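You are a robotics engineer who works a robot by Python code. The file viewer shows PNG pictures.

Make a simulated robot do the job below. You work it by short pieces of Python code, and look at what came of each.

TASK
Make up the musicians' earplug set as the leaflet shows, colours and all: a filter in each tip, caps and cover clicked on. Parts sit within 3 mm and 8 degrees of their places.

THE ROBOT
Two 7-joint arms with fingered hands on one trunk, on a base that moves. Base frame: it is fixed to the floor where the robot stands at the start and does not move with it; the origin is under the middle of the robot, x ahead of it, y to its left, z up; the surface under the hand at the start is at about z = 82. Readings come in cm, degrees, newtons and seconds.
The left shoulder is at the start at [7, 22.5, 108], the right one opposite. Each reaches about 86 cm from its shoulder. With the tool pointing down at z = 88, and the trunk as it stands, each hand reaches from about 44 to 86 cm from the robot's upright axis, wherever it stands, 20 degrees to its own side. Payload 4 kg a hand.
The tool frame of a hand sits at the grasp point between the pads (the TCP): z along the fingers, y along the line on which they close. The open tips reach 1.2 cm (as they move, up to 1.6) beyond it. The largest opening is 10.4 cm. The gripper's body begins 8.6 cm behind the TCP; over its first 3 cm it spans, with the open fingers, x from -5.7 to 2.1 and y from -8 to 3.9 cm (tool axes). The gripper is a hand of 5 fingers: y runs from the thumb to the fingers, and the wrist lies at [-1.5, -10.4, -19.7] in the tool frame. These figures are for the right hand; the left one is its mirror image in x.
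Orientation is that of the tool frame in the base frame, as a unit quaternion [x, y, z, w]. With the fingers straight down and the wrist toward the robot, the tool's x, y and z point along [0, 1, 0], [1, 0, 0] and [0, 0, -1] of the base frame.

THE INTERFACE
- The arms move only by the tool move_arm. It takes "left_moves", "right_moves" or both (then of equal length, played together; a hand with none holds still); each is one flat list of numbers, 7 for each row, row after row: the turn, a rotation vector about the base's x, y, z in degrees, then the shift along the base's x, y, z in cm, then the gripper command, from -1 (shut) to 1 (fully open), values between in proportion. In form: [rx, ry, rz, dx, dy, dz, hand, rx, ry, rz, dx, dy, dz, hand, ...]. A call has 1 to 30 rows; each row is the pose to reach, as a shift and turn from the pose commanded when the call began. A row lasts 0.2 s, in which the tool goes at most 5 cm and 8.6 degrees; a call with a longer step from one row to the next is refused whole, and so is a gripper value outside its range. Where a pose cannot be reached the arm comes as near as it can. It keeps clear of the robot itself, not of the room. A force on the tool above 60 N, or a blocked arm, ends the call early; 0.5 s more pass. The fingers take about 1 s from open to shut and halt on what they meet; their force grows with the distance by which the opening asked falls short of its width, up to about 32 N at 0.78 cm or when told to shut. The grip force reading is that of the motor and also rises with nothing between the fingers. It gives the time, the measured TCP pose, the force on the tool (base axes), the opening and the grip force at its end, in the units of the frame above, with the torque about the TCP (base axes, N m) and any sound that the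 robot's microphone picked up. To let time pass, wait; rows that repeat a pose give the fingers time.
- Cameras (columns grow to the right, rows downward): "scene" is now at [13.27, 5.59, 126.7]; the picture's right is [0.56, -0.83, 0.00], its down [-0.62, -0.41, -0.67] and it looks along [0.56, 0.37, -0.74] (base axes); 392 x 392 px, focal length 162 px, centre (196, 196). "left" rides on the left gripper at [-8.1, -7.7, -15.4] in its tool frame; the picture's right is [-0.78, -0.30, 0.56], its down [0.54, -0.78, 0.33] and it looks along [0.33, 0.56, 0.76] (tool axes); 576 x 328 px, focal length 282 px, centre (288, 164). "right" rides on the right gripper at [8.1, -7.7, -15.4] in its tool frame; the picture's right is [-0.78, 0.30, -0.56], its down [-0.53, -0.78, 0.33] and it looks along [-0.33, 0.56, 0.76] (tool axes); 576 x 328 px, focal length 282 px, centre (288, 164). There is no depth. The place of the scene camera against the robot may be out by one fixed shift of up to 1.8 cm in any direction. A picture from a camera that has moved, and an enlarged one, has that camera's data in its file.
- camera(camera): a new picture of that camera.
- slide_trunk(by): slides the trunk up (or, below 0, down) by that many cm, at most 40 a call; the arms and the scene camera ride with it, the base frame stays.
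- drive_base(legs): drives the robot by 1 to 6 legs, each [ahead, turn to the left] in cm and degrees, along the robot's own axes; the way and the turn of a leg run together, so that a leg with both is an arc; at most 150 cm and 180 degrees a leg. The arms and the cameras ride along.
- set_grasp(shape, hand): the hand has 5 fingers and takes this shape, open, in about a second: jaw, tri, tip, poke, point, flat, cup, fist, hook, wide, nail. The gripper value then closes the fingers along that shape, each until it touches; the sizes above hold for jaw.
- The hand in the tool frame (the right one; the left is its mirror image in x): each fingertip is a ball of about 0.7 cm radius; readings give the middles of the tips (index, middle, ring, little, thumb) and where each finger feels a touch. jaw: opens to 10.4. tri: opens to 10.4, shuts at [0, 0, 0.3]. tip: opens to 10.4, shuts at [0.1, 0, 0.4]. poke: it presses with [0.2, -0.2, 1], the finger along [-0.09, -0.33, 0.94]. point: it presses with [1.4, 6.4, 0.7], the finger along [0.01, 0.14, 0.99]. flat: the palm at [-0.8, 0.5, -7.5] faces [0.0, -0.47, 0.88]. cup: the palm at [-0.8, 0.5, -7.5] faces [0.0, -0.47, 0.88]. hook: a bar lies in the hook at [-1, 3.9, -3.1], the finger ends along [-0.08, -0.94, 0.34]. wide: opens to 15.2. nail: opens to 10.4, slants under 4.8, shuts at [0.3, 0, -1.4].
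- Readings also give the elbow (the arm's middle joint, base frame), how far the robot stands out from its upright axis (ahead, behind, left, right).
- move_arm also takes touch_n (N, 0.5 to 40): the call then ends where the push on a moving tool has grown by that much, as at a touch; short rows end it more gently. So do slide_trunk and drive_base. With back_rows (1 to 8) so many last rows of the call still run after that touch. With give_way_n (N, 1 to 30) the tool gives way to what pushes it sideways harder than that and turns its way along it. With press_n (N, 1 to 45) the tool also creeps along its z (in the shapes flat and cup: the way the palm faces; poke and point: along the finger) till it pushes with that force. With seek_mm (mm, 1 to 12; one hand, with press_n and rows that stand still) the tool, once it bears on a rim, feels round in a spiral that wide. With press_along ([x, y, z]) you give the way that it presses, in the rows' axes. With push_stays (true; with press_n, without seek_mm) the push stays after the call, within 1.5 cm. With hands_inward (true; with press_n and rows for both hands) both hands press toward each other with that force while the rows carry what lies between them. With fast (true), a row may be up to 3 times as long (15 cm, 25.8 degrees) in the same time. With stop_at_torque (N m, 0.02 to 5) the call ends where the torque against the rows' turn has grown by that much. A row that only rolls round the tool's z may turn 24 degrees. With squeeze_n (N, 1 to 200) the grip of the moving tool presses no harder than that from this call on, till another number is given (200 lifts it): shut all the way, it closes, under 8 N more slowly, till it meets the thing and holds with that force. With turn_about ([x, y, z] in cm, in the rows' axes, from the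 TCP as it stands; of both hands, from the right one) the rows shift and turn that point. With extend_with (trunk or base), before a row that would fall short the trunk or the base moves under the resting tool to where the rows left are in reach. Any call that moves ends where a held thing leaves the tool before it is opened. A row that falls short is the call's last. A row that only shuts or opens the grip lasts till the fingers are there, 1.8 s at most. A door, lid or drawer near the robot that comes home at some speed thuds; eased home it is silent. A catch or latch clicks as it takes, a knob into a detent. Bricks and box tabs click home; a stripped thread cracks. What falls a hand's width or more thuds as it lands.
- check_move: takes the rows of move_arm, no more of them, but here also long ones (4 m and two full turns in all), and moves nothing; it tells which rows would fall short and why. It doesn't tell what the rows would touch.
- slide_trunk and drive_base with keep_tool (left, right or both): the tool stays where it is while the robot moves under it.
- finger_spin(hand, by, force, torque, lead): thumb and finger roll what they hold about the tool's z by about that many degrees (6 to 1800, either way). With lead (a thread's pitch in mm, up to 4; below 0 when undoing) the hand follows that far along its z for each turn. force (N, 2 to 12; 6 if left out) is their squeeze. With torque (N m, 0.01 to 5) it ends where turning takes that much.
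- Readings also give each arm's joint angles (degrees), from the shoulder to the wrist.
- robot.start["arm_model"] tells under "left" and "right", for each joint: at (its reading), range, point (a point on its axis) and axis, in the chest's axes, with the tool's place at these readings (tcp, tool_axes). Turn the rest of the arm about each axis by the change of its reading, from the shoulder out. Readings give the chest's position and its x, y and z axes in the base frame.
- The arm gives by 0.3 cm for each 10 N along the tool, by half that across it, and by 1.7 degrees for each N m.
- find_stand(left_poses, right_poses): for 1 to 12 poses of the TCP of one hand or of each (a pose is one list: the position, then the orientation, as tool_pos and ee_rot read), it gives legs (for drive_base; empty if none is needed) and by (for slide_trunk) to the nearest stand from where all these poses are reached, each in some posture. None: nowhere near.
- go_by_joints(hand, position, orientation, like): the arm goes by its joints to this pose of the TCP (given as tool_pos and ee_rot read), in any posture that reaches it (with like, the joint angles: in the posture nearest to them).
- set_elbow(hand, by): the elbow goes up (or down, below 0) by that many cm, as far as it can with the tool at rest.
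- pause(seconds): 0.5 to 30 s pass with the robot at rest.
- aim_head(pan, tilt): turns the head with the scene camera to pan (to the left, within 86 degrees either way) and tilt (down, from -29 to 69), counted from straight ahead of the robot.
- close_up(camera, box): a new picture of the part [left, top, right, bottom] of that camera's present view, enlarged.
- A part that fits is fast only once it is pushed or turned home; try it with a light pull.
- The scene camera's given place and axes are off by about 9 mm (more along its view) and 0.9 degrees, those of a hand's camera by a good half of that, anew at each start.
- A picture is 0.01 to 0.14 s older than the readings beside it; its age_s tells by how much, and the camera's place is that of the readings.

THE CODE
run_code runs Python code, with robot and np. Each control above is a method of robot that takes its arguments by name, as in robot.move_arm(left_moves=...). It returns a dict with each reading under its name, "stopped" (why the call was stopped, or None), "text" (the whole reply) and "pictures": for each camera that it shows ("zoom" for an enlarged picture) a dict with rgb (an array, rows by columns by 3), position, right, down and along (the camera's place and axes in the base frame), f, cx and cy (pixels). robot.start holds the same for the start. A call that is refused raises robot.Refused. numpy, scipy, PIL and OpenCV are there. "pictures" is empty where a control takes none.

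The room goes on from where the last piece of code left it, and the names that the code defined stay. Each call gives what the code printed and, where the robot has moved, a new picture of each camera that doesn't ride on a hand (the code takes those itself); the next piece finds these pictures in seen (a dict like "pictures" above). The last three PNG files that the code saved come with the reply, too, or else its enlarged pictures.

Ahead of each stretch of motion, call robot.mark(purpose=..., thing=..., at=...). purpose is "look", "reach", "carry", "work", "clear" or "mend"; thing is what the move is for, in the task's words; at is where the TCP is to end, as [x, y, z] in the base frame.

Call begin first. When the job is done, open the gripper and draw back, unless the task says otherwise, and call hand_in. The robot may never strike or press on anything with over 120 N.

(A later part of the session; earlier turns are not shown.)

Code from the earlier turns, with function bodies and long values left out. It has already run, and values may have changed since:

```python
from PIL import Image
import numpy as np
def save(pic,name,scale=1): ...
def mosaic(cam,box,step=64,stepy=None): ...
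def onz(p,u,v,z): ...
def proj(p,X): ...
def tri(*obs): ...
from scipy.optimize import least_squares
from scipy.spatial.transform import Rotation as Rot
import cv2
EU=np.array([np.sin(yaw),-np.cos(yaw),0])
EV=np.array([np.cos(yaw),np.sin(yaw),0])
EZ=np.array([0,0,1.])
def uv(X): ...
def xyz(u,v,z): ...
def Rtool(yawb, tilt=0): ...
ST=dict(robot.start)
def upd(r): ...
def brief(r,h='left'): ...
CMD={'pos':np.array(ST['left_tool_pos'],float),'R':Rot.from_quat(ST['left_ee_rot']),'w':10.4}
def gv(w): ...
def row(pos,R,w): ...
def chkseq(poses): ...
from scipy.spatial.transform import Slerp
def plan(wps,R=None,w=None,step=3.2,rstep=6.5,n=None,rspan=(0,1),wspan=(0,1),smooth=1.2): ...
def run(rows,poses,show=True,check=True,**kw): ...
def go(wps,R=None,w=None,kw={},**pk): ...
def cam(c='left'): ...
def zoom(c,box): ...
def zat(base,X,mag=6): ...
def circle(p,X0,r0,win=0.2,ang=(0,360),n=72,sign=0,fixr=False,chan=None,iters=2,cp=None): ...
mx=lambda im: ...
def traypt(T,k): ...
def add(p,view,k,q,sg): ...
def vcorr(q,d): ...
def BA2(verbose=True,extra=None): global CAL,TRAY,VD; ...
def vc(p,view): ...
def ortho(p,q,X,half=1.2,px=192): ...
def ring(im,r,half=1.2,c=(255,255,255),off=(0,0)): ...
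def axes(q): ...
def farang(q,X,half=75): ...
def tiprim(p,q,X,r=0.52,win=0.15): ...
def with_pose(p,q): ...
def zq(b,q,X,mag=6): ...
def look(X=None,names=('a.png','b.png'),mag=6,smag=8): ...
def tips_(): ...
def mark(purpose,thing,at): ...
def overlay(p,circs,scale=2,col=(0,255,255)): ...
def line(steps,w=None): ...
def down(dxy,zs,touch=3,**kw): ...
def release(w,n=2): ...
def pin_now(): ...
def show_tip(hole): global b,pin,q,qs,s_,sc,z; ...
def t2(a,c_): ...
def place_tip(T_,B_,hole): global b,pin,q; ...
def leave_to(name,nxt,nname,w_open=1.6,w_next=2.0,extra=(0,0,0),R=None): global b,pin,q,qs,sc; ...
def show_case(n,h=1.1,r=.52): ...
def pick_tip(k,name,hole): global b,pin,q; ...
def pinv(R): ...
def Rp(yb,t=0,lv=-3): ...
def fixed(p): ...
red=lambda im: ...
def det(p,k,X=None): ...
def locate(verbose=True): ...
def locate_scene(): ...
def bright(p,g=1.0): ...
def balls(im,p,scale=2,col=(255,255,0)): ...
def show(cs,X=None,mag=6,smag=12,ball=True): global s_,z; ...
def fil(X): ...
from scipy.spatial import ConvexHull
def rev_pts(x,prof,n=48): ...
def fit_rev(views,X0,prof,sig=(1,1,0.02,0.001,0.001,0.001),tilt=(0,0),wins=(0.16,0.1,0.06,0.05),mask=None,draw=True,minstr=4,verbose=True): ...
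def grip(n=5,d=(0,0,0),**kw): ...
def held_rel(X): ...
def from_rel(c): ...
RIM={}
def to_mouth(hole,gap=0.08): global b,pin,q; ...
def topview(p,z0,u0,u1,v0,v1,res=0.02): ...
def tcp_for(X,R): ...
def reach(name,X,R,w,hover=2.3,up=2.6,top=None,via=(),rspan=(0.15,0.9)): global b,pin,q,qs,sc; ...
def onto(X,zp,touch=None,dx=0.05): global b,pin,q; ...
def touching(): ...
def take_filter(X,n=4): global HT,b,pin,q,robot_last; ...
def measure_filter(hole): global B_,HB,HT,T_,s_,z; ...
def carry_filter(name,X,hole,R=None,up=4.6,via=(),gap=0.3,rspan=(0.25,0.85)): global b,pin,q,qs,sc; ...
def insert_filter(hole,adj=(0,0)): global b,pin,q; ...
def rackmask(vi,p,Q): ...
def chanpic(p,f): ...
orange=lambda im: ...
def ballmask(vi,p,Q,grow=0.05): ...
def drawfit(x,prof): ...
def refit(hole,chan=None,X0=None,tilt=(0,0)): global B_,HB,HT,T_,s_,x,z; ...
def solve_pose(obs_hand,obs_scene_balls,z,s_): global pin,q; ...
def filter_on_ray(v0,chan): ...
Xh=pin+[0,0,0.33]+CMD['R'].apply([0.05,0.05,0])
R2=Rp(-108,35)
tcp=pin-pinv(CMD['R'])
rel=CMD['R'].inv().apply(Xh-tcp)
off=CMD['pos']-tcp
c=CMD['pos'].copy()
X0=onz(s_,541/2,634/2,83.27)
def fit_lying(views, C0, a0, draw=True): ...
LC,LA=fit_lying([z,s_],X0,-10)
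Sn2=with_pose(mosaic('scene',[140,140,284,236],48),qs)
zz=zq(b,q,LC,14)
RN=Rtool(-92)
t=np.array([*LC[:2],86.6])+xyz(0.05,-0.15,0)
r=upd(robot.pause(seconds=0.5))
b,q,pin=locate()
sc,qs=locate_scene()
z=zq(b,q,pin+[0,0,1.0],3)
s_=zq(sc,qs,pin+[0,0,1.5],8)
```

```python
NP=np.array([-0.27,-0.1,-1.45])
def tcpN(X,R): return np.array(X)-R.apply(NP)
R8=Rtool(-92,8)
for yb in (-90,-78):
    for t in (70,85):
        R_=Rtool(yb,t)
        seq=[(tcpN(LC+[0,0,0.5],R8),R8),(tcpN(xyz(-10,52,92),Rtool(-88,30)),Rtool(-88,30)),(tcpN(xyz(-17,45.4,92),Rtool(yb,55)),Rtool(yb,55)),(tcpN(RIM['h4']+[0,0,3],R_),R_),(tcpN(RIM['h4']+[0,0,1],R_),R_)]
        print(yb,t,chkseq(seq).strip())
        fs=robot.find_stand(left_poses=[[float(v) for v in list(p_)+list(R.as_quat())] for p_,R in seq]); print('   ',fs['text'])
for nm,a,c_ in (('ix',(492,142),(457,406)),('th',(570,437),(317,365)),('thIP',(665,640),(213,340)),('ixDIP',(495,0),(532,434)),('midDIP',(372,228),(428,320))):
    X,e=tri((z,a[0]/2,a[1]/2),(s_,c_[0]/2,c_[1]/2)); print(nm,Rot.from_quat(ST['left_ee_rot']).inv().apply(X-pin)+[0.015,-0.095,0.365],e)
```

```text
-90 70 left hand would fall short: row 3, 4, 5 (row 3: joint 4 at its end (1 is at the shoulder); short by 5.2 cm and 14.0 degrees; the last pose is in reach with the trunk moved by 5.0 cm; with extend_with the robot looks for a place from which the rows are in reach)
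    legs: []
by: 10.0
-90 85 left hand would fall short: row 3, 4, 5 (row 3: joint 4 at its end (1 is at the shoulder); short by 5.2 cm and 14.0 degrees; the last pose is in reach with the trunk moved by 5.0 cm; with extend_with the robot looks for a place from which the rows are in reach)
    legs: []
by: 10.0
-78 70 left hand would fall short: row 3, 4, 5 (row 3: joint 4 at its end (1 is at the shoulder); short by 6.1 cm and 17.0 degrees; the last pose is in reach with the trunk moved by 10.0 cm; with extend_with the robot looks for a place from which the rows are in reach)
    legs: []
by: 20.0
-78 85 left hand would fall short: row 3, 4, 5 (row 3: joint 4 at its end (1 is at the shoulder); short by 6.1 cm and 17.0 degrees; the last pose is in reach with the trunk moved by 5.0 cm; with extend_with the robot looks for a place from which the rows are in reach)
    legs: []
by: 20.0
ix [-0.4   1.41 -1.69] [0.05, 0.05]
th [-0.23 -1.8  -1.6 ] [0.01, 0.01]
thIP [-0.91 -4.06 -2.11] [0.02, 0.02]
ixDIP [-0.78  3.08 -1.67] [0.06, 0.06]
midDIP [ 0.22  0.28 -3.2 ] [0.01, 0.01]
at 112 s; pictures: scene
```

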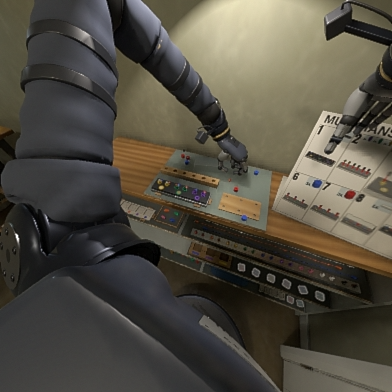

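```python
LC,LA=fit_lying([zq(b,q,LC,6),zq(sc,qs,LC,14)],LC,-2)
mark('mend','dropped orange filter',ST['left_tool_pos'])
r=upd(robot.slide_trunk(by=18,keep_tool='left')); brief(r); print(r['left_joint angles'],uv(r['left_elbow']),r['chest position'],r['left_ee_rot'],CMD['R'].as_quat())
b,q,pin=locate()
sc=cam('scene'); save(sc,'a.png',2)
```

```text
centre [-4.62 57.36 83.35] heading -1.2659337638957793 rms 0.889167010781475
t 114.4 stop None uvz [-4.74 57.04 86.43] F [1.0, 0.5, -0.4] M [-0.01, -0.02, 0.0] w 1.69 g 0.1
    left hand out of reach, approached as far as the arm can: row 1
[-64.6, 141.8, 16.1, 93.8, 14.3, 25.3, 69.1] [-27.85  44.9  131.17] [-0.05, -0.09, 121.43] [0.985, 0.173, -0.001, -0.002] [ 0.99  0.17 -0.    0.  ]
marks ['R3', 'b1', 'b2', 'b3', 'b4', 'b5', 'r6', 'b6'] rms px 0.30 corr [-0.12  0.13 -0.15 -0.03  0.03 -0.04] pinch uvz [-4.87 57.16 86.09]
at 114 s; pictures: scene, b.png, a.png
```

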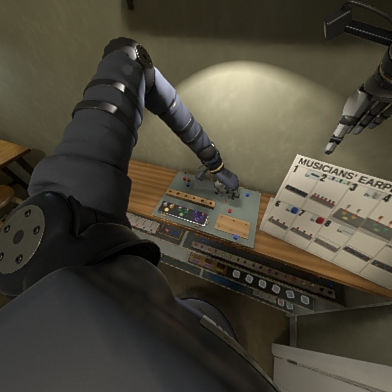

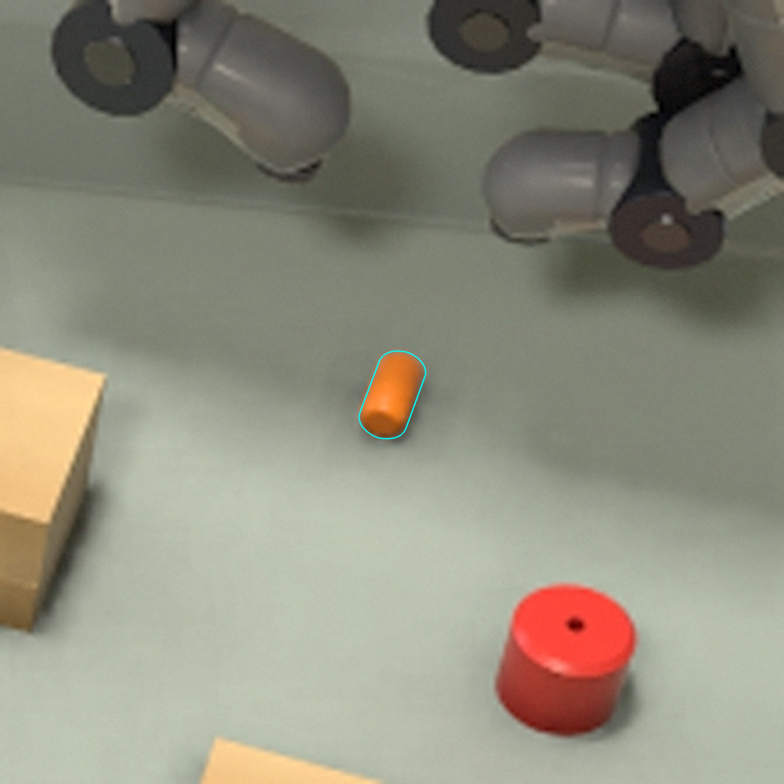

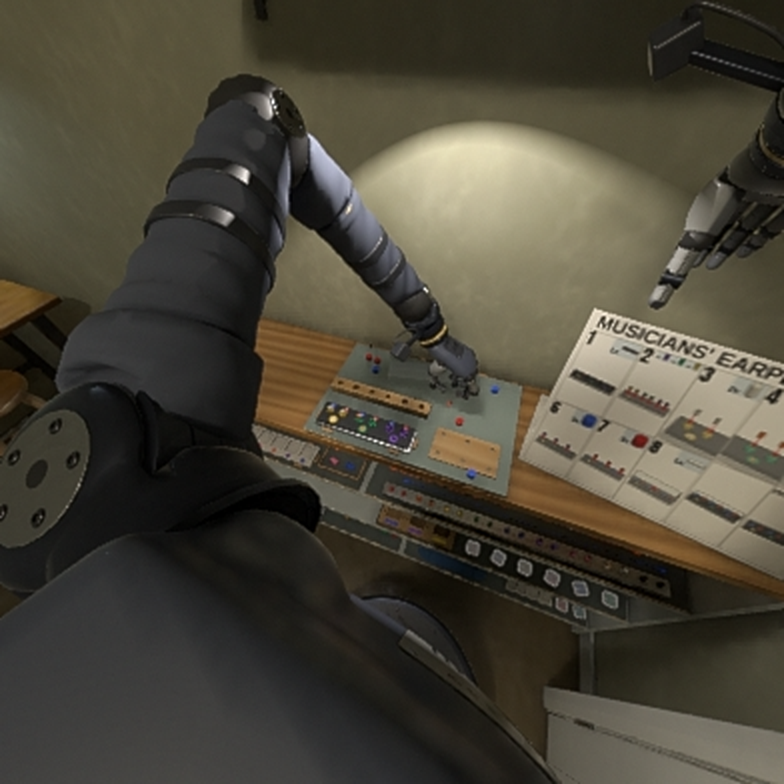

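```python
AM=robot.start['arm_model']['left']; J0=np.array(AM['at']); JP=np.array(AM['point']); JA=np.array(AM['axis']); JA/=np.linalg.norm(JA,axis=1)[:,None]; JR=np.array(AM['range'])
def fk(j,chest):
    R=np.eye(3);t=np.zeros(3);pts=[]
    for i in range(7):
        pts.append(R@JP[i]+t+chest)
        Ri=Rot.from_rotvec(JA[i]*np.radians(j[i]-J0[i])).as_matrix(); t=R@(JP[i]-Ri@JP[i])+t; R=R@Ri
    return R@np.array(AM['tcp'])+t+chest,Rot.from_matrix(R@np.array(AM['tool_axes']).T),pts
chest=np.array(ST['chest position']); p_,R_,pts=fk(ST['left_joint angles'],chest); print(p_,ST['left_tool_pos'],R_.as_quat(),pts[3])
def ik(pos,R,ez,j0,chest):
    def f(j):
        p,Rr,pts=fk(j,chest); return np.r_[p-pos,20*(Rr*R.inv()).as_rotvec(),0.3*(pts[3][2]-ez)]
    sol=least_squares(f,np.clip(j0,JR[:,0]+.1,JR[:,1]-.1),bounds=(JR[:,0],JR[:,1]),max_nfev=60); return sol.x,np.linalg.norm(sol.fun[:6]),fk(sol.x,chest)[2][3]
RH=Rtool(-78,80)
for nm,pos,R_ in (('pick',tcpN(LC+[0,0,0.5],R8),R8),('mid',tcpN(xyz(-14,48,90),Rtool(-85,45)),Rtool(-85,45)),('level',tcpN(RIM['h4']+[0,0,0.8],RH),RH)):
    j=np.array([-10,70,20,100,90,-60,0.])
    for ez in (98,104,110,116,122,128):
        j,e,el=ik(pos,R_,ez,j,chest); print(nm,ez,j.round(0),'err %.2f'%e,uv(el).round(0),'margin %.0f'%np.minimum(j-JR[:,0],JR[:,1]-j).min())
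```

```text
[51.2  25.31 86.51] [51.26, 25.47, 86.43] [ 0.99  0.17  0.   -0.  ] [ 31.49  42.35 130.98]
pick 98 [ 20.  40. -19.  94.  69. -72. -57.] err 0.00 [-33.  32.  98.] margin 43
pick 104 [ 31.  52. -41.  94.  81. -58. -53.] err 0.00 [-37.  35. 104.] margin 50
pick 110 [ 49.  60. -69.  94.  92. -44. -52.] err 0.00 [-38.  38. 110.] margin 50
pick 116 [  74.   60. -102.   94.  106.  -32.  -55.] err 0.00 [-38.  41. 116.] margin 45
pick 122 [  95.   54. -134.   94.  133.  -19.  -71.] err 0.00 [-35.  43. 122.] margin 13
pick 128 [ 103.   48. -147.   94.  159.  -15.  -91.] err 0.19 [-32.  44. 125.] margin 0
mid 98 [-31.  36.  15. 137.  44. -49. -63.] err 0.00 [-41.  11.  98.] margin 7
mid 104 [-36.  51.  11. 137.  36. -38. -45.] err 0.00 [-46.  15. 104.] margin 7
mid 110 [-41.  65.   9. 137.  21. -31. -21.] err 0.00 [-49.  19. 110.] margin 7
mid 116 [-48.  79.   9. 137.   0. -28.   8.] err 0.00 [-50.  24. 116.] margin 7
mid 122 [-29.  94. -17. 137. -22. -31.  39.] err 0.00 [-48.  29. 122.] margin 7
mid 128 [-47. 111.  -8. 137. -38. -41.  67.] err 0.00 [-43.  35. 128.] margin 7
level 98 [-47.  12.  14. 127. -75.   7.   8.] err 0.00 [-33.  -3.  98.] margin 17
level 104 [-50.  41.  -2. 127. -90. -25.  36.] err 0.00 [-45.   6. 104.] margin 16
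level 110 [-38.  68. -29. 127. -80. -54.  40.] err 0.00 [-49.  20. 110.] margin 17
level 116 [  66.   71. -147.  127.  -68.  -86.   50.] err 0.12 [-43.  36. 115.] margin 0
level 122 [  67.   73. -147.  128.  -69.  -83.   50.] err 0.73 [-44.  35. 116.] margin 0
level 128 [  69.   76. -147.  129.  -70.  -79.   50.] err 1.31 [-45.  34. 117.] margin 0
at 114 s; pictures: none, as the robot has not moved
```

```python
r=upd(robot.set_elbow(hand='left',by=-24)); brief(r); print(r['left_joint angles'],uv(r['left_elbow']),r['left_fingertips'])
CMD['pos']=np.array(r['left_tool_pos'],float)
seq=[(tcpN(LC+[0,0,0.5],R8),R8),(tcpN(LC+[0,0,5],R8),R8),(tcpN(xyz(-10,52,90),Rtool(-90,25)),Rtool(-90,25)),(tcpN(xyz(-16,48,90),Rtool(-88,45)),Rtool(-88,45)),(tcpN(xyz(-17.5,46.5,89.5),Rtool(-84,62)),Rtool(-84,62)),(tcpN(RIM['h4']+[0,0,2],RH),RH),(tcpN(RIM['h4']+[0,0,0.6],RH),RH)]
print(chkseq(seq))
b,q,pin=locate(); sc,qs=locate_scene()
z=zq(b,q,pin+[0,0,0.5],3); s_=zq(sc,qs,pin,10)
LC,LA=fit_lying([z,s_],LC,-2)
```

```text
t 115.2 stop None uvz [-4.76 57.07 86.44] F [-0.3, 0.5, -0.1] M [-0.02, -0.02, 0.03] w 1.69 g 0.0
    left hand out of reach, approached as far as the arm can: row 1
[-65.8, 139.4, 19.3, 93.6, 6.5, 24.8, 75.2] [-28.76  44.66 130.25] [[-0.26, 1.55, -1.24], [0.89, -0.47, -4.72], [2.52, -0.7, -5.52], [3.51, -0.86, -6.24], [-0.36, -1.71, -1.5]]
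left hand would fall short: row 1 (row 1: joint 1, 2 at its end (1 is at the shoulder); short by 1.6 cm and 3.0 degrees; another posture of the arm reaches the last pose; with extend_with the robot looks for a place from which the rows are in reach)

marks ['R3', 'b1', 'b2', 'b3', 'b4', 'b5', 'r6', 'b6'] rms px 0.30 corr [-0.12  0.13 -0.14 -0.03  0.03 -0.04] pinch uvz [-4.9  57.19 86.11]
scene marks 16 [-0.01 -0.01  0.02 -0.02 -0.02  0.02]
centre [-4.61 57.37 83.34] heading -0.8350407241189207 rms 0.7778180756711182
at 115 s; pictures: scene, a.png, b.png
```

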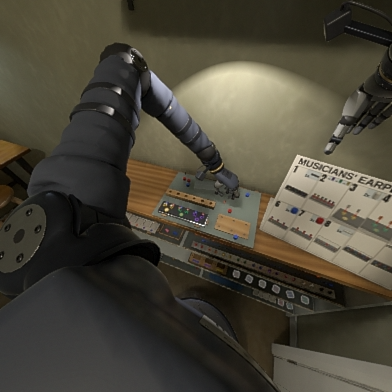

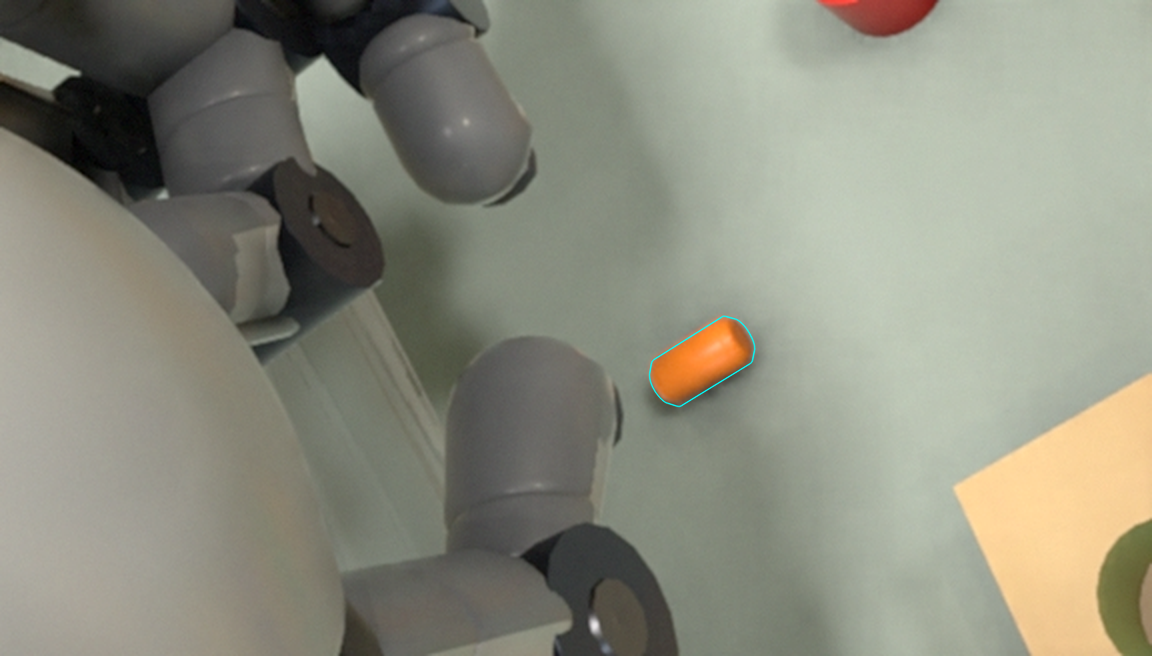

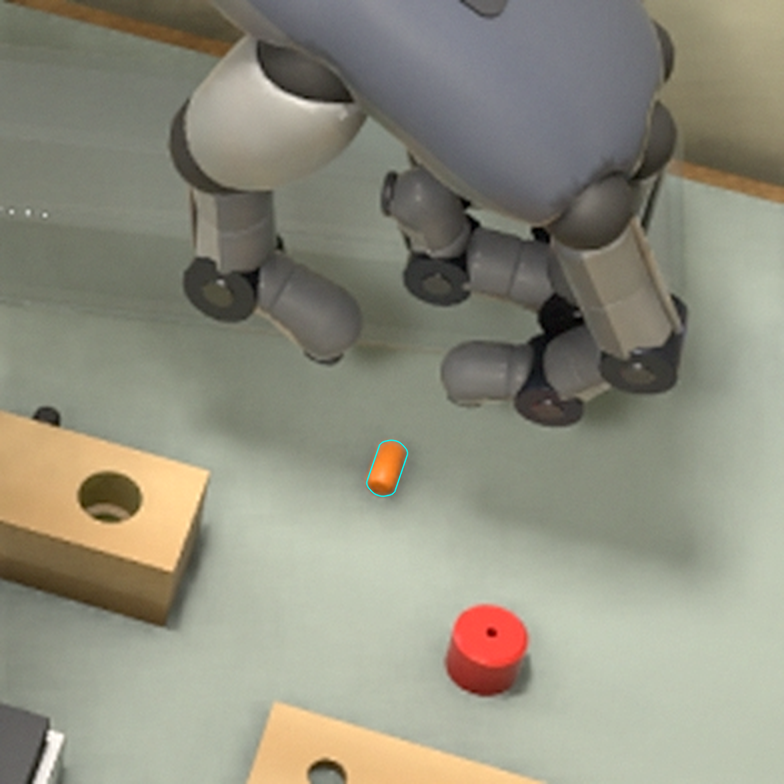

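```python
chest=np.array(ST['chest position'])
def ik2(pos,R,ez,j0):
    def f(j):
        p,Rr,pts=fk(j,chest); return np.r_[p-pos,20*(Rr*R.inv()).as_rotvec(),(0.3*(pts[3][2]-ez) if ez else 0),0.002*(j-j0)]
    sol=least_squares(f,np.clip(j0,JR[:,0]+.1,JR[:,1]-.1),bounds=(JR[:,0],JR[:,1]),max_nfev=40); return sol.x,np.linalg.norm(sol.fun[:6]),fk(sol.x,chest)[2][3]
for tg,yb in ((xyz(-4.7,57,94),-92),(xyz(-8,53,92),-92),(xyz(-10,50,92),-92),(xyz(-12,48,92),-92),(xyz(-8,53,92),-70),(xyz(-15,52,92),-92)):
    j=np.array(ST['left_joint angles'],float); R_=Rtool(yb); sl=Slerp([0,1],Rot.concatenate([CMD['R'],R_]))
    for a in np.linspace(0.2,1,5): j,e,el=ik2(CMD['pos']*(1-a)+tg*a,sl(a),None,j)
    out=[]
    for ez in np.arange(el[2]-2,104,-2.5):
        j,e,el=ik2(tg,R_,ez,j); out.append((round(el[2]),round(j[0]),round(j[1])))
    print(uv(tg),yb,out)
```

```text
[-4.7 57.  94. ] -92 [(134, -55, 135), (131, -58, 129), (129, -64, 125), (128, -66, 123), (128, -66, 123), (128, -66, 122), (128, -66, 122), (128, -66, 121), (128, -66, 121), (128, -66, 120), (128, -66, 120), (127, -66, 120)]
[-8. 53. 92.] -92 [(134, -51, 129), (131, -54, 123), (129, -59, 118), (126, -66, 114), (126, -66, 114), (126, -66, 113), (126, -66, 113), (126, -66, 112), (126, -66, 112), (126, -66, 111), (125, -66, 110), (125, -66, 110)]
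[-10.  50.  92.] -92 [(134, -45, 126), (132, -47, 120), (129, -51, 114), (127, -57, 109), (125, -66, 106), (124, -66, 105), (124, -66, 105), (124, -66, 104), (124, -66, 104), (124, -66, 103), (124, -66, 103), (124, -66, 102), (124, -66, 102)]
[-12.  48.  92.] -92 [(135, -39, 123), (132, -40, 117), (130, -42, 111), (127, -47, 106), (125, -56, 102), (123, -66, 99), (123, -66, 98), (123, -66, 98), (123, -66, 97), (122, -66, 97), (122, -66, 96), (122, -66, 96), (122, -66, 95)]
[-8. 53. 92.] -70 [(134, -46, 128), (132, -49, 121), (129, -54, 116), (127, -60, 111), (125, -66, 109), (125, -66, 108), (125, -66, 108), (125, -66, 107), (125, -66, 107), (125, -66, 106), (124, -66, 106), (124, -66, 105), (124, -66, 105)]
[-15.  52.  92.] -92 [(134, -40, 122), (131, -41, 115), (129, -44, 110), (126, -51, 105), (124, -63, 101), (123, -66, 100), (123, -66, 99), (123, -66, 99), (123, -66, 98), (123, -66, 97), (123, -66, 97), (122, -66, 96)]
at 115 s; pictures: none, as the robot has not moved
```

```python
chest0=chest.copy()
def ikm(pos,R,j0):
    def f(j):
        p,Rr,pts=fk(j,chest); m_=np.minimum(j-JR[:,0],JR[:,1]-j); return np.r_[p-pos,20*(Rr*R.inv()).as_rotvec(),0.01*np.maximum(0,12-m_),0.0005*(j-j0)]
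    sol=least_squares(f,np.clip(j0,JR[:,0]+.1,JR[:,1]-.1),bounds=(JR[:,0],JR[:,1]),max_nfev=60); return sol.x,np.linalg.norm(sol.fun[:6]),fk(sol.x,chest)[2][3]
for cz in (108,112,115,118,121.4):
    chest=np.array([*chest0[:2],cz]); o=[]
    for t in (0,8):
        R_=Rtool(-91,t); j,e,el=ikm(tcpN(LC+[0,0,0.5],R_),R_,np.array(ST['left_joint angles'],float)); o.append((t,j[:2].round(0).tolist(),round(e,2)))
    for p_,R_ in seq[2:]:
        j,e,el=ikm(p_,R_,j); o.append((int(j[3]),round(e,1)))
    print(cz,o)
chest=chest0
```

```text
108 [(0, [-52.0, 135.0], np.float64(0.0)), (8, [-48.0, 135.0], np.float64(0.0)), (129, np.float64(0.0)), (143, np.float64(0.6)), (143, np.float64(3.3)), (143, np.float64(3.1)), (143, np.float64(2.3))]
112 [(0, [-58.0, 137.0], np.float64(0.0)), (8, [-55.0, 136.0], np.float64(0.0)), (128, np.float64(0.0)), (143, np.float64(0.0)), (143, np.float64(1.9)), (143, np.float64(0.8)), (143, np.float64(0.0))]
115 [(0, [-62.0, 139.0], np.float64(0.0)), (8, [-60.0, 138.0], np.float64(0.0)), (127, np.float64(0.0)), (141, np.float64(0.0)), (143, np.float64(0.4)), (141, np.float64(0.0)), (138, np.float64(0.0))]
118 [(0, [-66.0, 143.0], np.float64(0.01)), (8, [-65.0, 139.0], np.float64(0.0)), (125, np.float64(0.0)), (138, np.float64(0.0)), (141, np.float64(0.0)), (135, np.float64(0.0)), (133, np.float64(0.0))]
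121.4 [(0, [-66.0, 147.0], np.float64(2.11)), (8, [-66.0, 147.0], np.float64(1.26)), (122, np.float64(0.0)), (134, np.float64(0.0)), (135, np.float64(0.0)), (129, np.float64(0.0)), (127, np.float64(0.0))]
at 115 s; pictures: none, as the robot has not moved
```

```python
r=upd(robot.slide_trunk(by=-5,keep_tool='left')); brief(r); print(r['left_joint angles'],r['chest position'])
CMD['pos']=np.array(r['left_tool_pos'],float)
b,q,pin=locate()
R8=Rtool(-91,8)
TIPOFF=np.array([0.015,-0.095,0.365])
def tcp_now(): return pin-Rot.from_quat(ST['left_ee_rot']).apply(TIPOFF)
NP=np.array([-0.29,-0.12,-1.5])
# nails' line: 0.85 beyond the fingertips' middles; it is to land 0.22 from the filter's middle, toward its top end
NL=NP+[0,0,0.85]
goal=np.array([*LC[:2],83.0+0.45])+0.27*EV
t=goal-R8.apply(NL)+(CMD['pos']-tcp_now())
mark('mend','dropped orange filter',t)
go([t],R=R8,step=1.5); tips_(); print(ST['left_joint angles'])
b,q,pin=locate(); sc,qs=locate_scene()
print('nail line',uv(tcp_now()+R8.apply(NL)),'goal',uv(goal))
z=zq(b,q,LC+[0,0,0.7],5); s_=zq(sc,qs,LC+[0,0,1.5],10); save(bright(z),'a.png',2); save(bright(s_),'b.png',2)
```

```text
t 116.7 stop None uvz [-4.66 57.09 86.57] F [-0.7, 0.3, -0.7] M [0.0, 0.01, 0.0] w 1.69 g 0.1
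[-56.1, 140.6, 14.9, 97.3, 6.1, 27.8, 79.4] [0.01, 0.03, 116.38]
marks ['R3', 'b1', 'b2', 'b3', 'b4', 'b5', 'r6', 'b6'] rms px 0.26 corr [-0.16  0.1  -0.05  0.08  0.04 -0.  ] pinch uvz [-4.86 57.19 86.2 ]
t 118.0 stop None uvz [-4.43 57.85 82.82] F [0.2, -1.1, 0.9] M [0.0, -0.01, 0.01] w 1.69 g 0.0
    left joints allow a turn about the tool's z of: [30.0, -80.0]
ix [-0.26, 1.55, -1.24] th [-0.36, -1.71, -1.5]
[-62.4, 136.8, 19.6, 99.8, 4.6, 15.2, 72.5]
marks ['b1', 'b2', 'b3', 'b4', 'r6'] rms px 0.24 corr [-0.11  0.2  -0.08  0.04  0.03 -0.  ] pinch uvz [-4.54 58.09 82.44]
scene marks 15 [ 0.   -0.01  0.01 -0.02 -0.03  0.02]
nail line [-4.57 57.65 83.4 ] goal [-4.61 57.64 83.45]
at 118 s; pictures: scene, a.png, b.png
```

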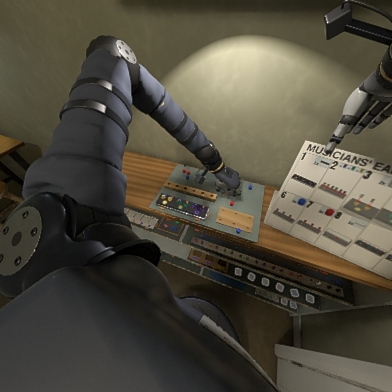

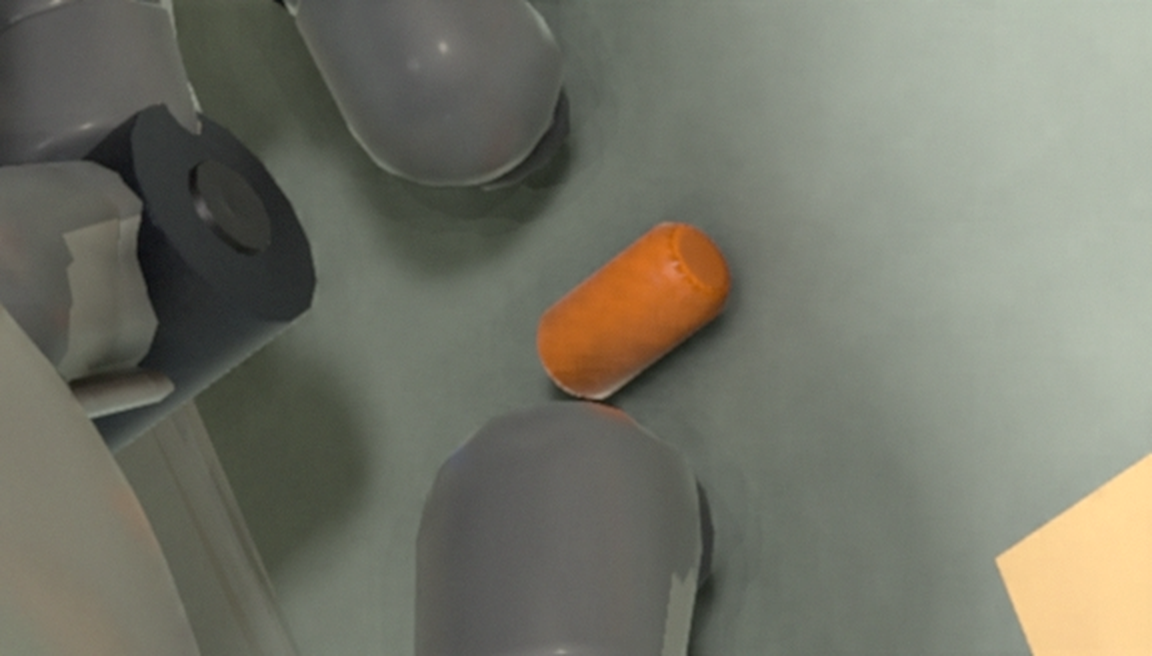

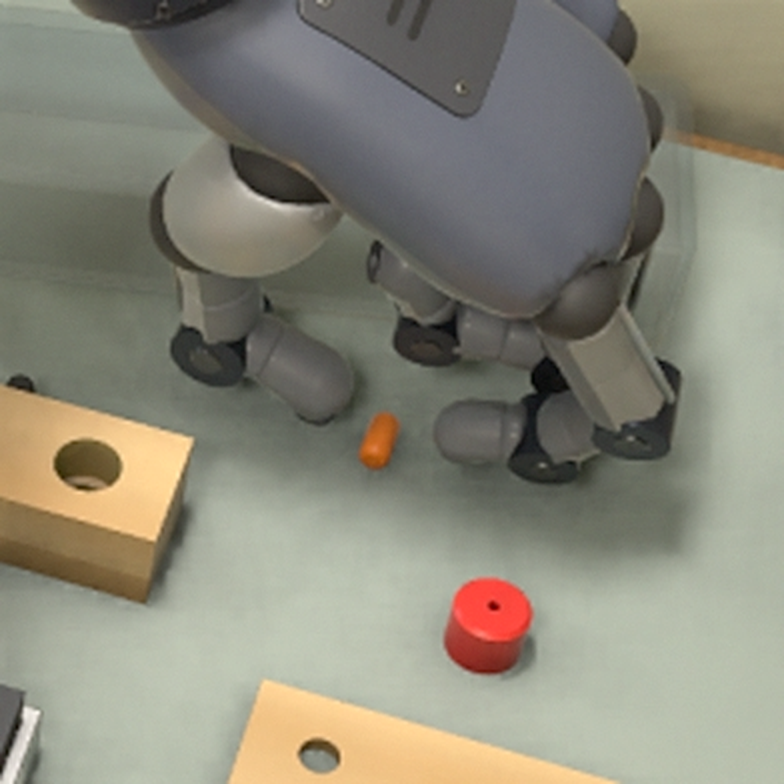

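```python
Xi=t2((447,73),(467,431)); Xt_=t2((559,540),(317,384)); print('mid',uv((Xi+Xt_)/2),'filter',uv(LC))
def hold_rows(n,w=None): return line([[0,0,0]]*n,w)
m0=np.array(ST['left_tool_pos'])
r=run(*hold_rows(4),check=False,press_n=3,press_along=[0,0,-1]); tips_(); print(uv(np.array(r['left_tool_pos'])-m0))
b,q,pin=locate()
z=zq(b,q,LC+[0,0,0.7],5); s_=zq(sc,qs,LC+[0,0,1.5],10); save(bright(z),'a.png',2); save(bright(s_),'b.png',2)
```

```text
[-2.95 57.5  84.2 ] [0.0, 0.0]
[-6.15 57.58 84.32] [0.02, 0.02]
mid [-4.55 57.54 84.26] filter [-4.61 57.37 83.34]
t 119.1 stop None uvz [-4.39 58.   82.42] F [0.5, -0.6, 1.6] M [-0.03, 0.01, 0.01] w 1.75 g 0.1
    left_mean force: [0.16, -0.38, 0.17]
    left_touch: [[-0.67, 1.06, -0.73], -, -, -, -]
    right_mean force: [-0.21, -0.03, 0.13]
    left joints allow a turn about the tool's z of: [30.0, -80.0]
ix [-0.35, 1.59, -1.44] th [-0.36, -1.71, -1.5]
[ 0.05  0.14 -0.4 ]
marks ['b1', 'b2', 'b4', 'r6'] rms px 0.25 corr [-0.08  0.15 -0.15  0.04  0.03 -0.02] pinch uvz [-4.54 58.12 82.05]
at 119 s; pictures: scene, a.png, b.png
```

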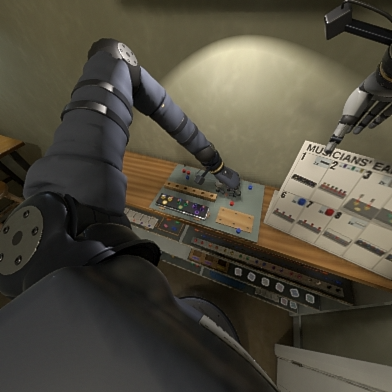

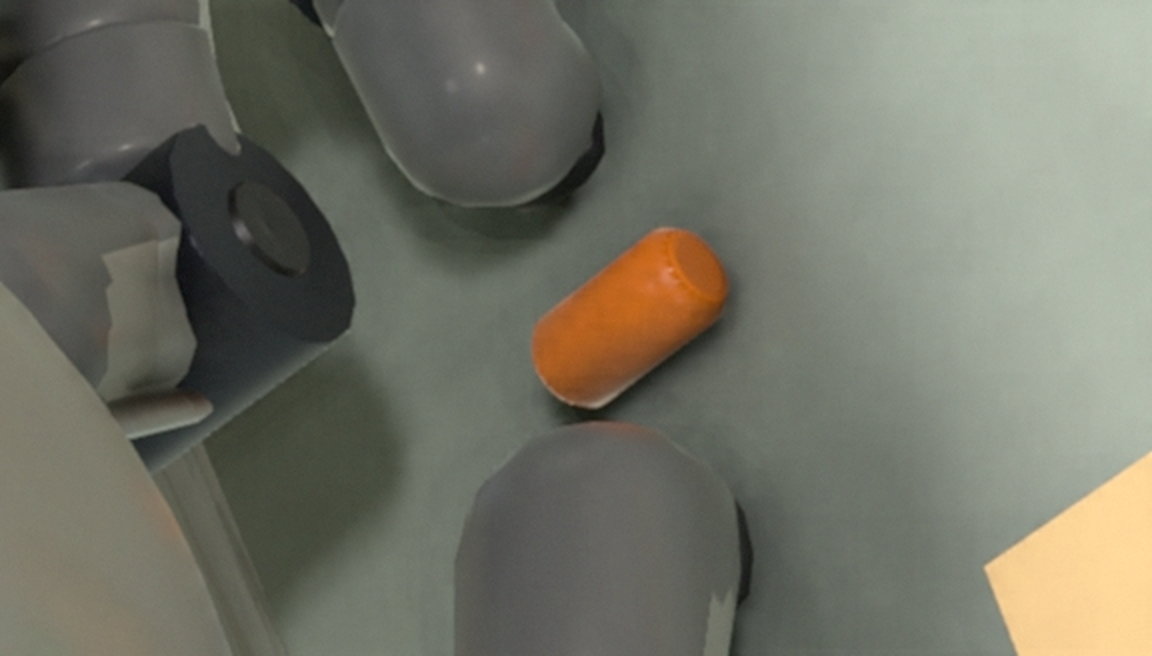

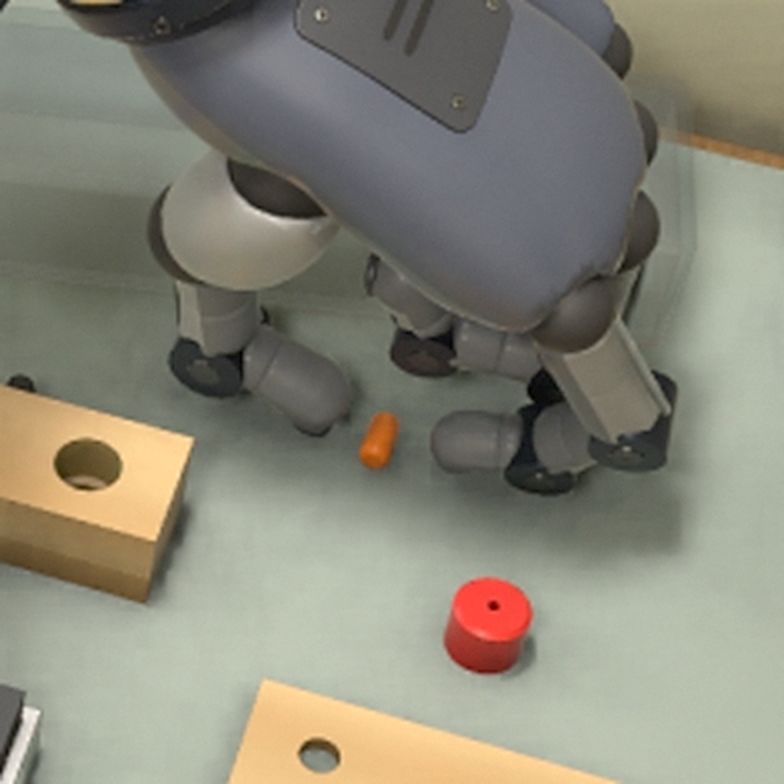

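```python
m0=np.array(ST['left_tool_pos'])
r=run(*hold_rows(5),check=False,press_n=3,press_along=[0,0,-1]); tips_(); print(uv(np.array(r['left_tool_pos'])-m0))
robot_last=r
if touching():
    r=run(*hold_rows(1,0),check=False,press_n=3,press_along=[0,0,-1],squeeze_n=5); tips_()
b,q,pin=locate()
z=zq(b,q,LC+[0,0,0.7],5); s_=zq(sc,qs,LC+[0,0,1.5],10); save(bright(z),'a.png',2); save(bright(s_),'b.png',2)
```

```text
t 120.4 stop None uvz [-4.4  57.98 82.37] F [0.2, -0.6, 2.4] M [-0.06, -0.03, 0.03] w 1.77 g 0.2
    left_mean force: [-0.03, -0.4, 2.34]
    left_touch: [[-0.74, 1.15, -0.69], -, -, -, -]
    right_mean force: [-0.06, -0.01, 0.12]
    left joints allow a turn about the tool's z of: [30.0, -80.0]
ix [-0.35, 1.59, -1.44] th [-0.36, -1.71, -1.5]
[-0.02 -0.01 -0.05]
marks ['b1', 'b2', 'b4', 'r6'] rms px 0.34 corr [-0.15  0.13 -0.07  0.04  0.06  0.02] pinch uvz [-4.55 58.11 81.99]
at 120 s; pictures: scene, a.png, b.png
```

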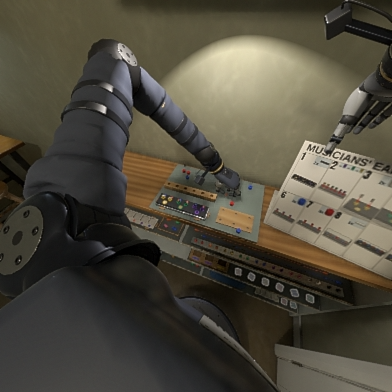

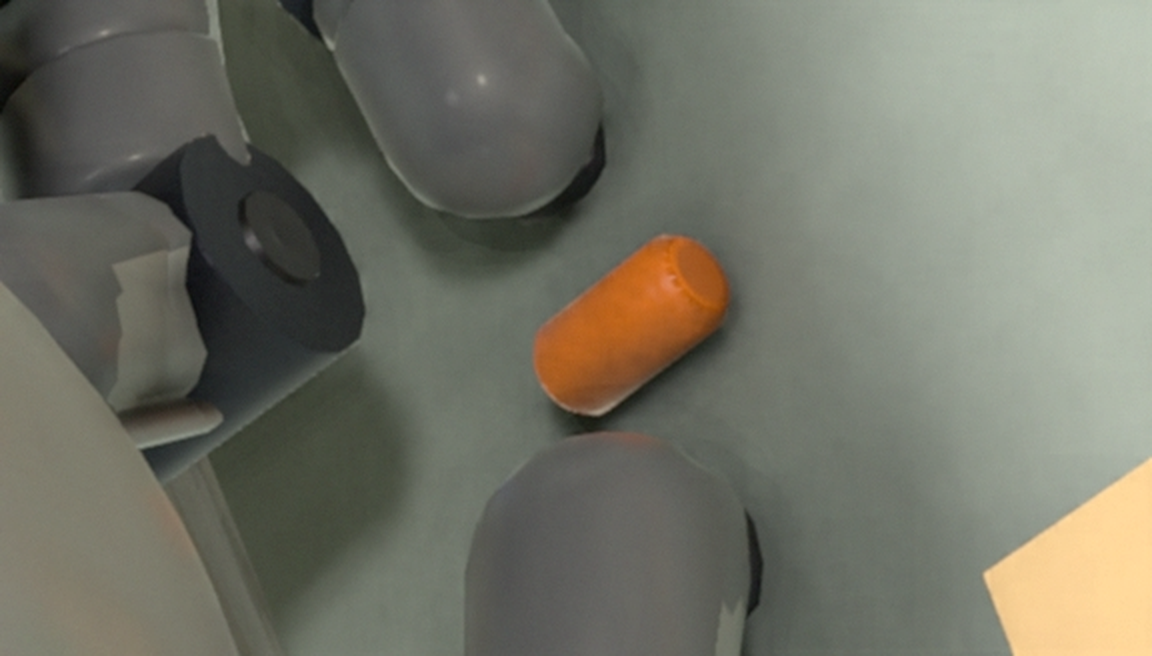

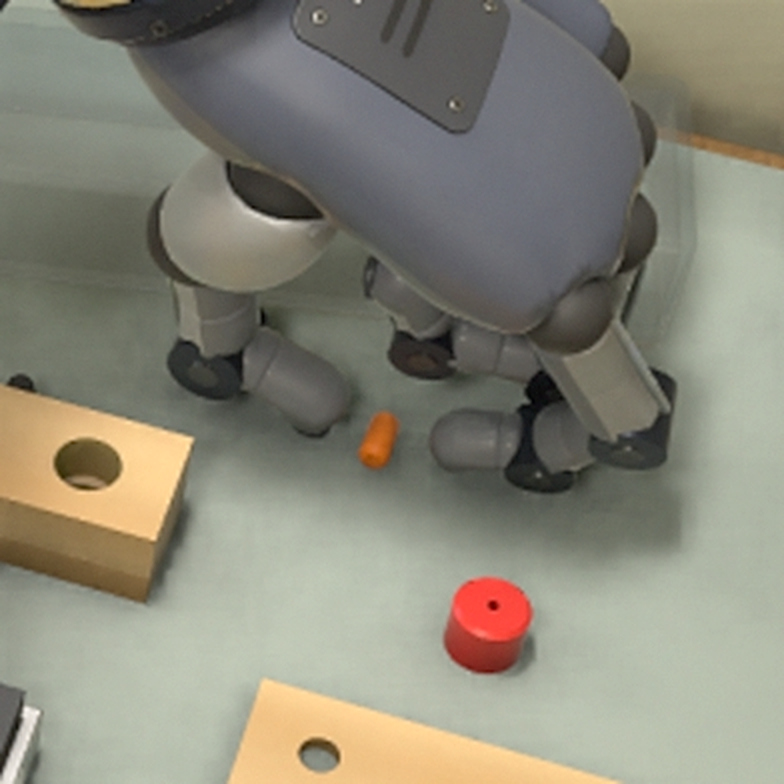

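```python
r=run(*hold_rows(1,0),check=False,press_n=3,press_along=[0,0,-1],squeeze_n=4); tips_()
b,q,pin=locate()
z=zq(b,q,LC+[0,0,0.7],5); s_=zq(sc,qs,LC+[0,0,1.5],10); save(bright(z),'a.png',2); save(bright(s_),'b.png',2)
```

```text
t 121.9 stop None uvz [-4.39 58.02 82.41] F [1.3, 0.1, 3.5] M [-0.04, -0.03, 0.02] w 0.22 g 3.9
    left_touch: [[-0.49, 0.58, -0.78], -, -, -, [-0.32, -0.53, -1.08]]
    left joints allow a turn about the tool's z of: [30.0, -80.0]
ix [-0.41, 0.6, -1.42] th [-0.2, -1.11, -1.67]
marks ['b1', 'b2', 'b4', 'r6'] rms px 0.34 corr [-0.15  0.13 -0.07  0.04  0.07  0.02] pinch uvz [-4.53 58.13 82.03]
at 122 s; pictures: scene, a.png, b.png
```

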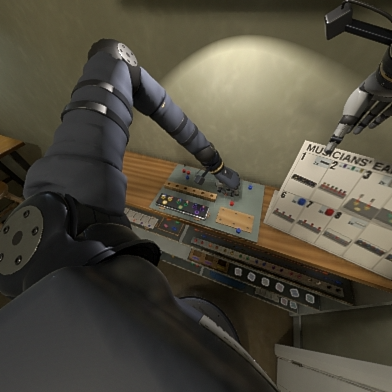

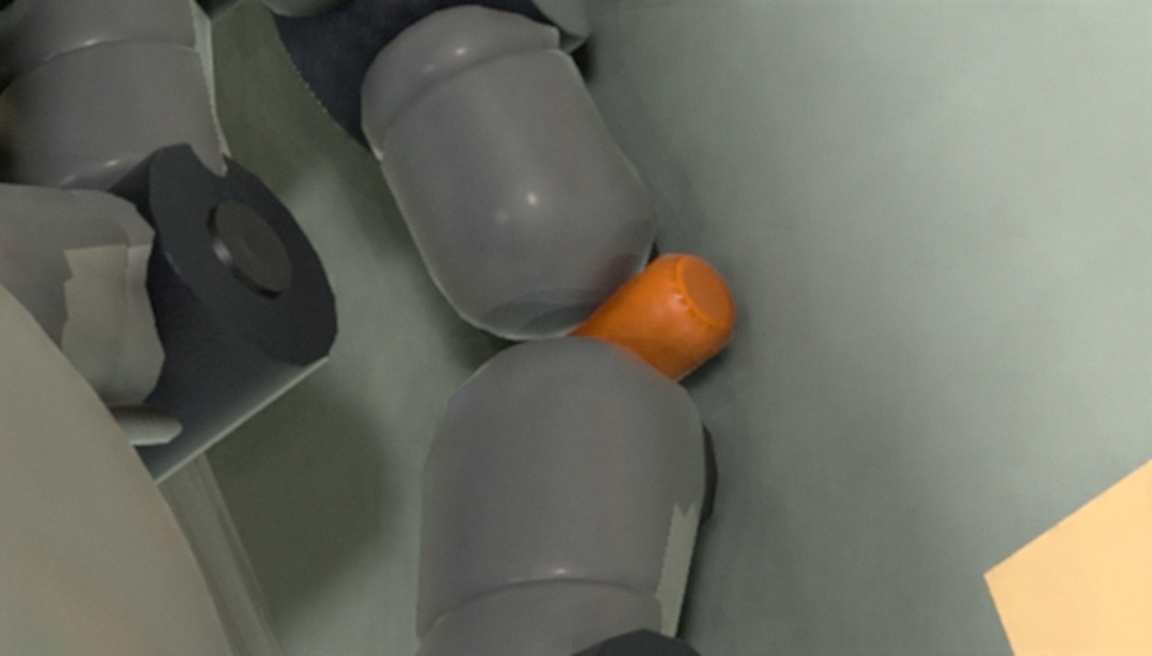

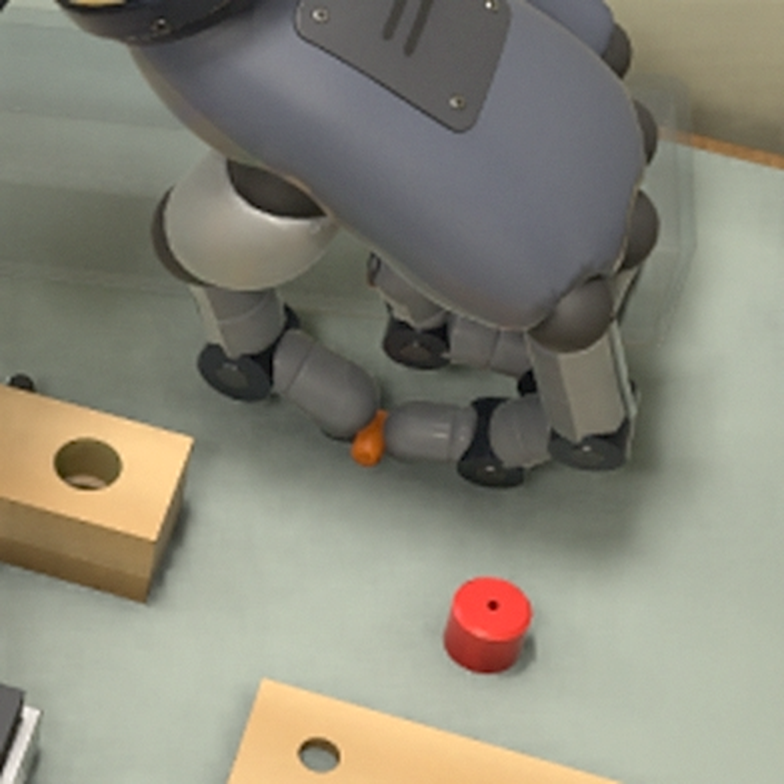

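```python
r=run(*line([[0,0,h] for h in (0.5,1.2,2.0,2.9,3.8,4.5)])); tips_()
b,q,pin=locate(); sc,qs=locate_scene()
Xc=tcp_now()+Rot.from_quat(ST['left_ee_rot']).apply([-0.55,-0.25,-1.05])
z=zq(b,q,Xc,7); s_=zq(sc,qs,Xc,16); save(bright(z),'a.png',2); save(bright(s_),'b.png',2)
```

```text
t 123.6 stop None uvz [-4.24 57.92 86.91] F [-0.3, 0.8, -0.6] M [0.02, 0.01, 0.02] w 0.08 g 4.3
    left_touch: [[-0.24, 0.07, -0.89], -, -, -, [-0.15, -0.51, -0.98]]
    left joints allow a turn about the tool's z of: [60.0, -110.0]
ix [-0.39, 0.67, -1.36] th [-0.17, -0.96, -1.42]
marks ['R3', 'b1', 'b2', 'b3', 'b4', 'b5', 'r6'] rms px 0.24 corr [ 0.    0.1  -0.08  0.03  0.01  0.  ] pinch uvz [-4.55 58.05 86.48]
scene marks 15 [-0.01 -0.01  0.01 -0.02 -0.02  0.02]
at 124 s; pictures: scene, a.png, b.png
```

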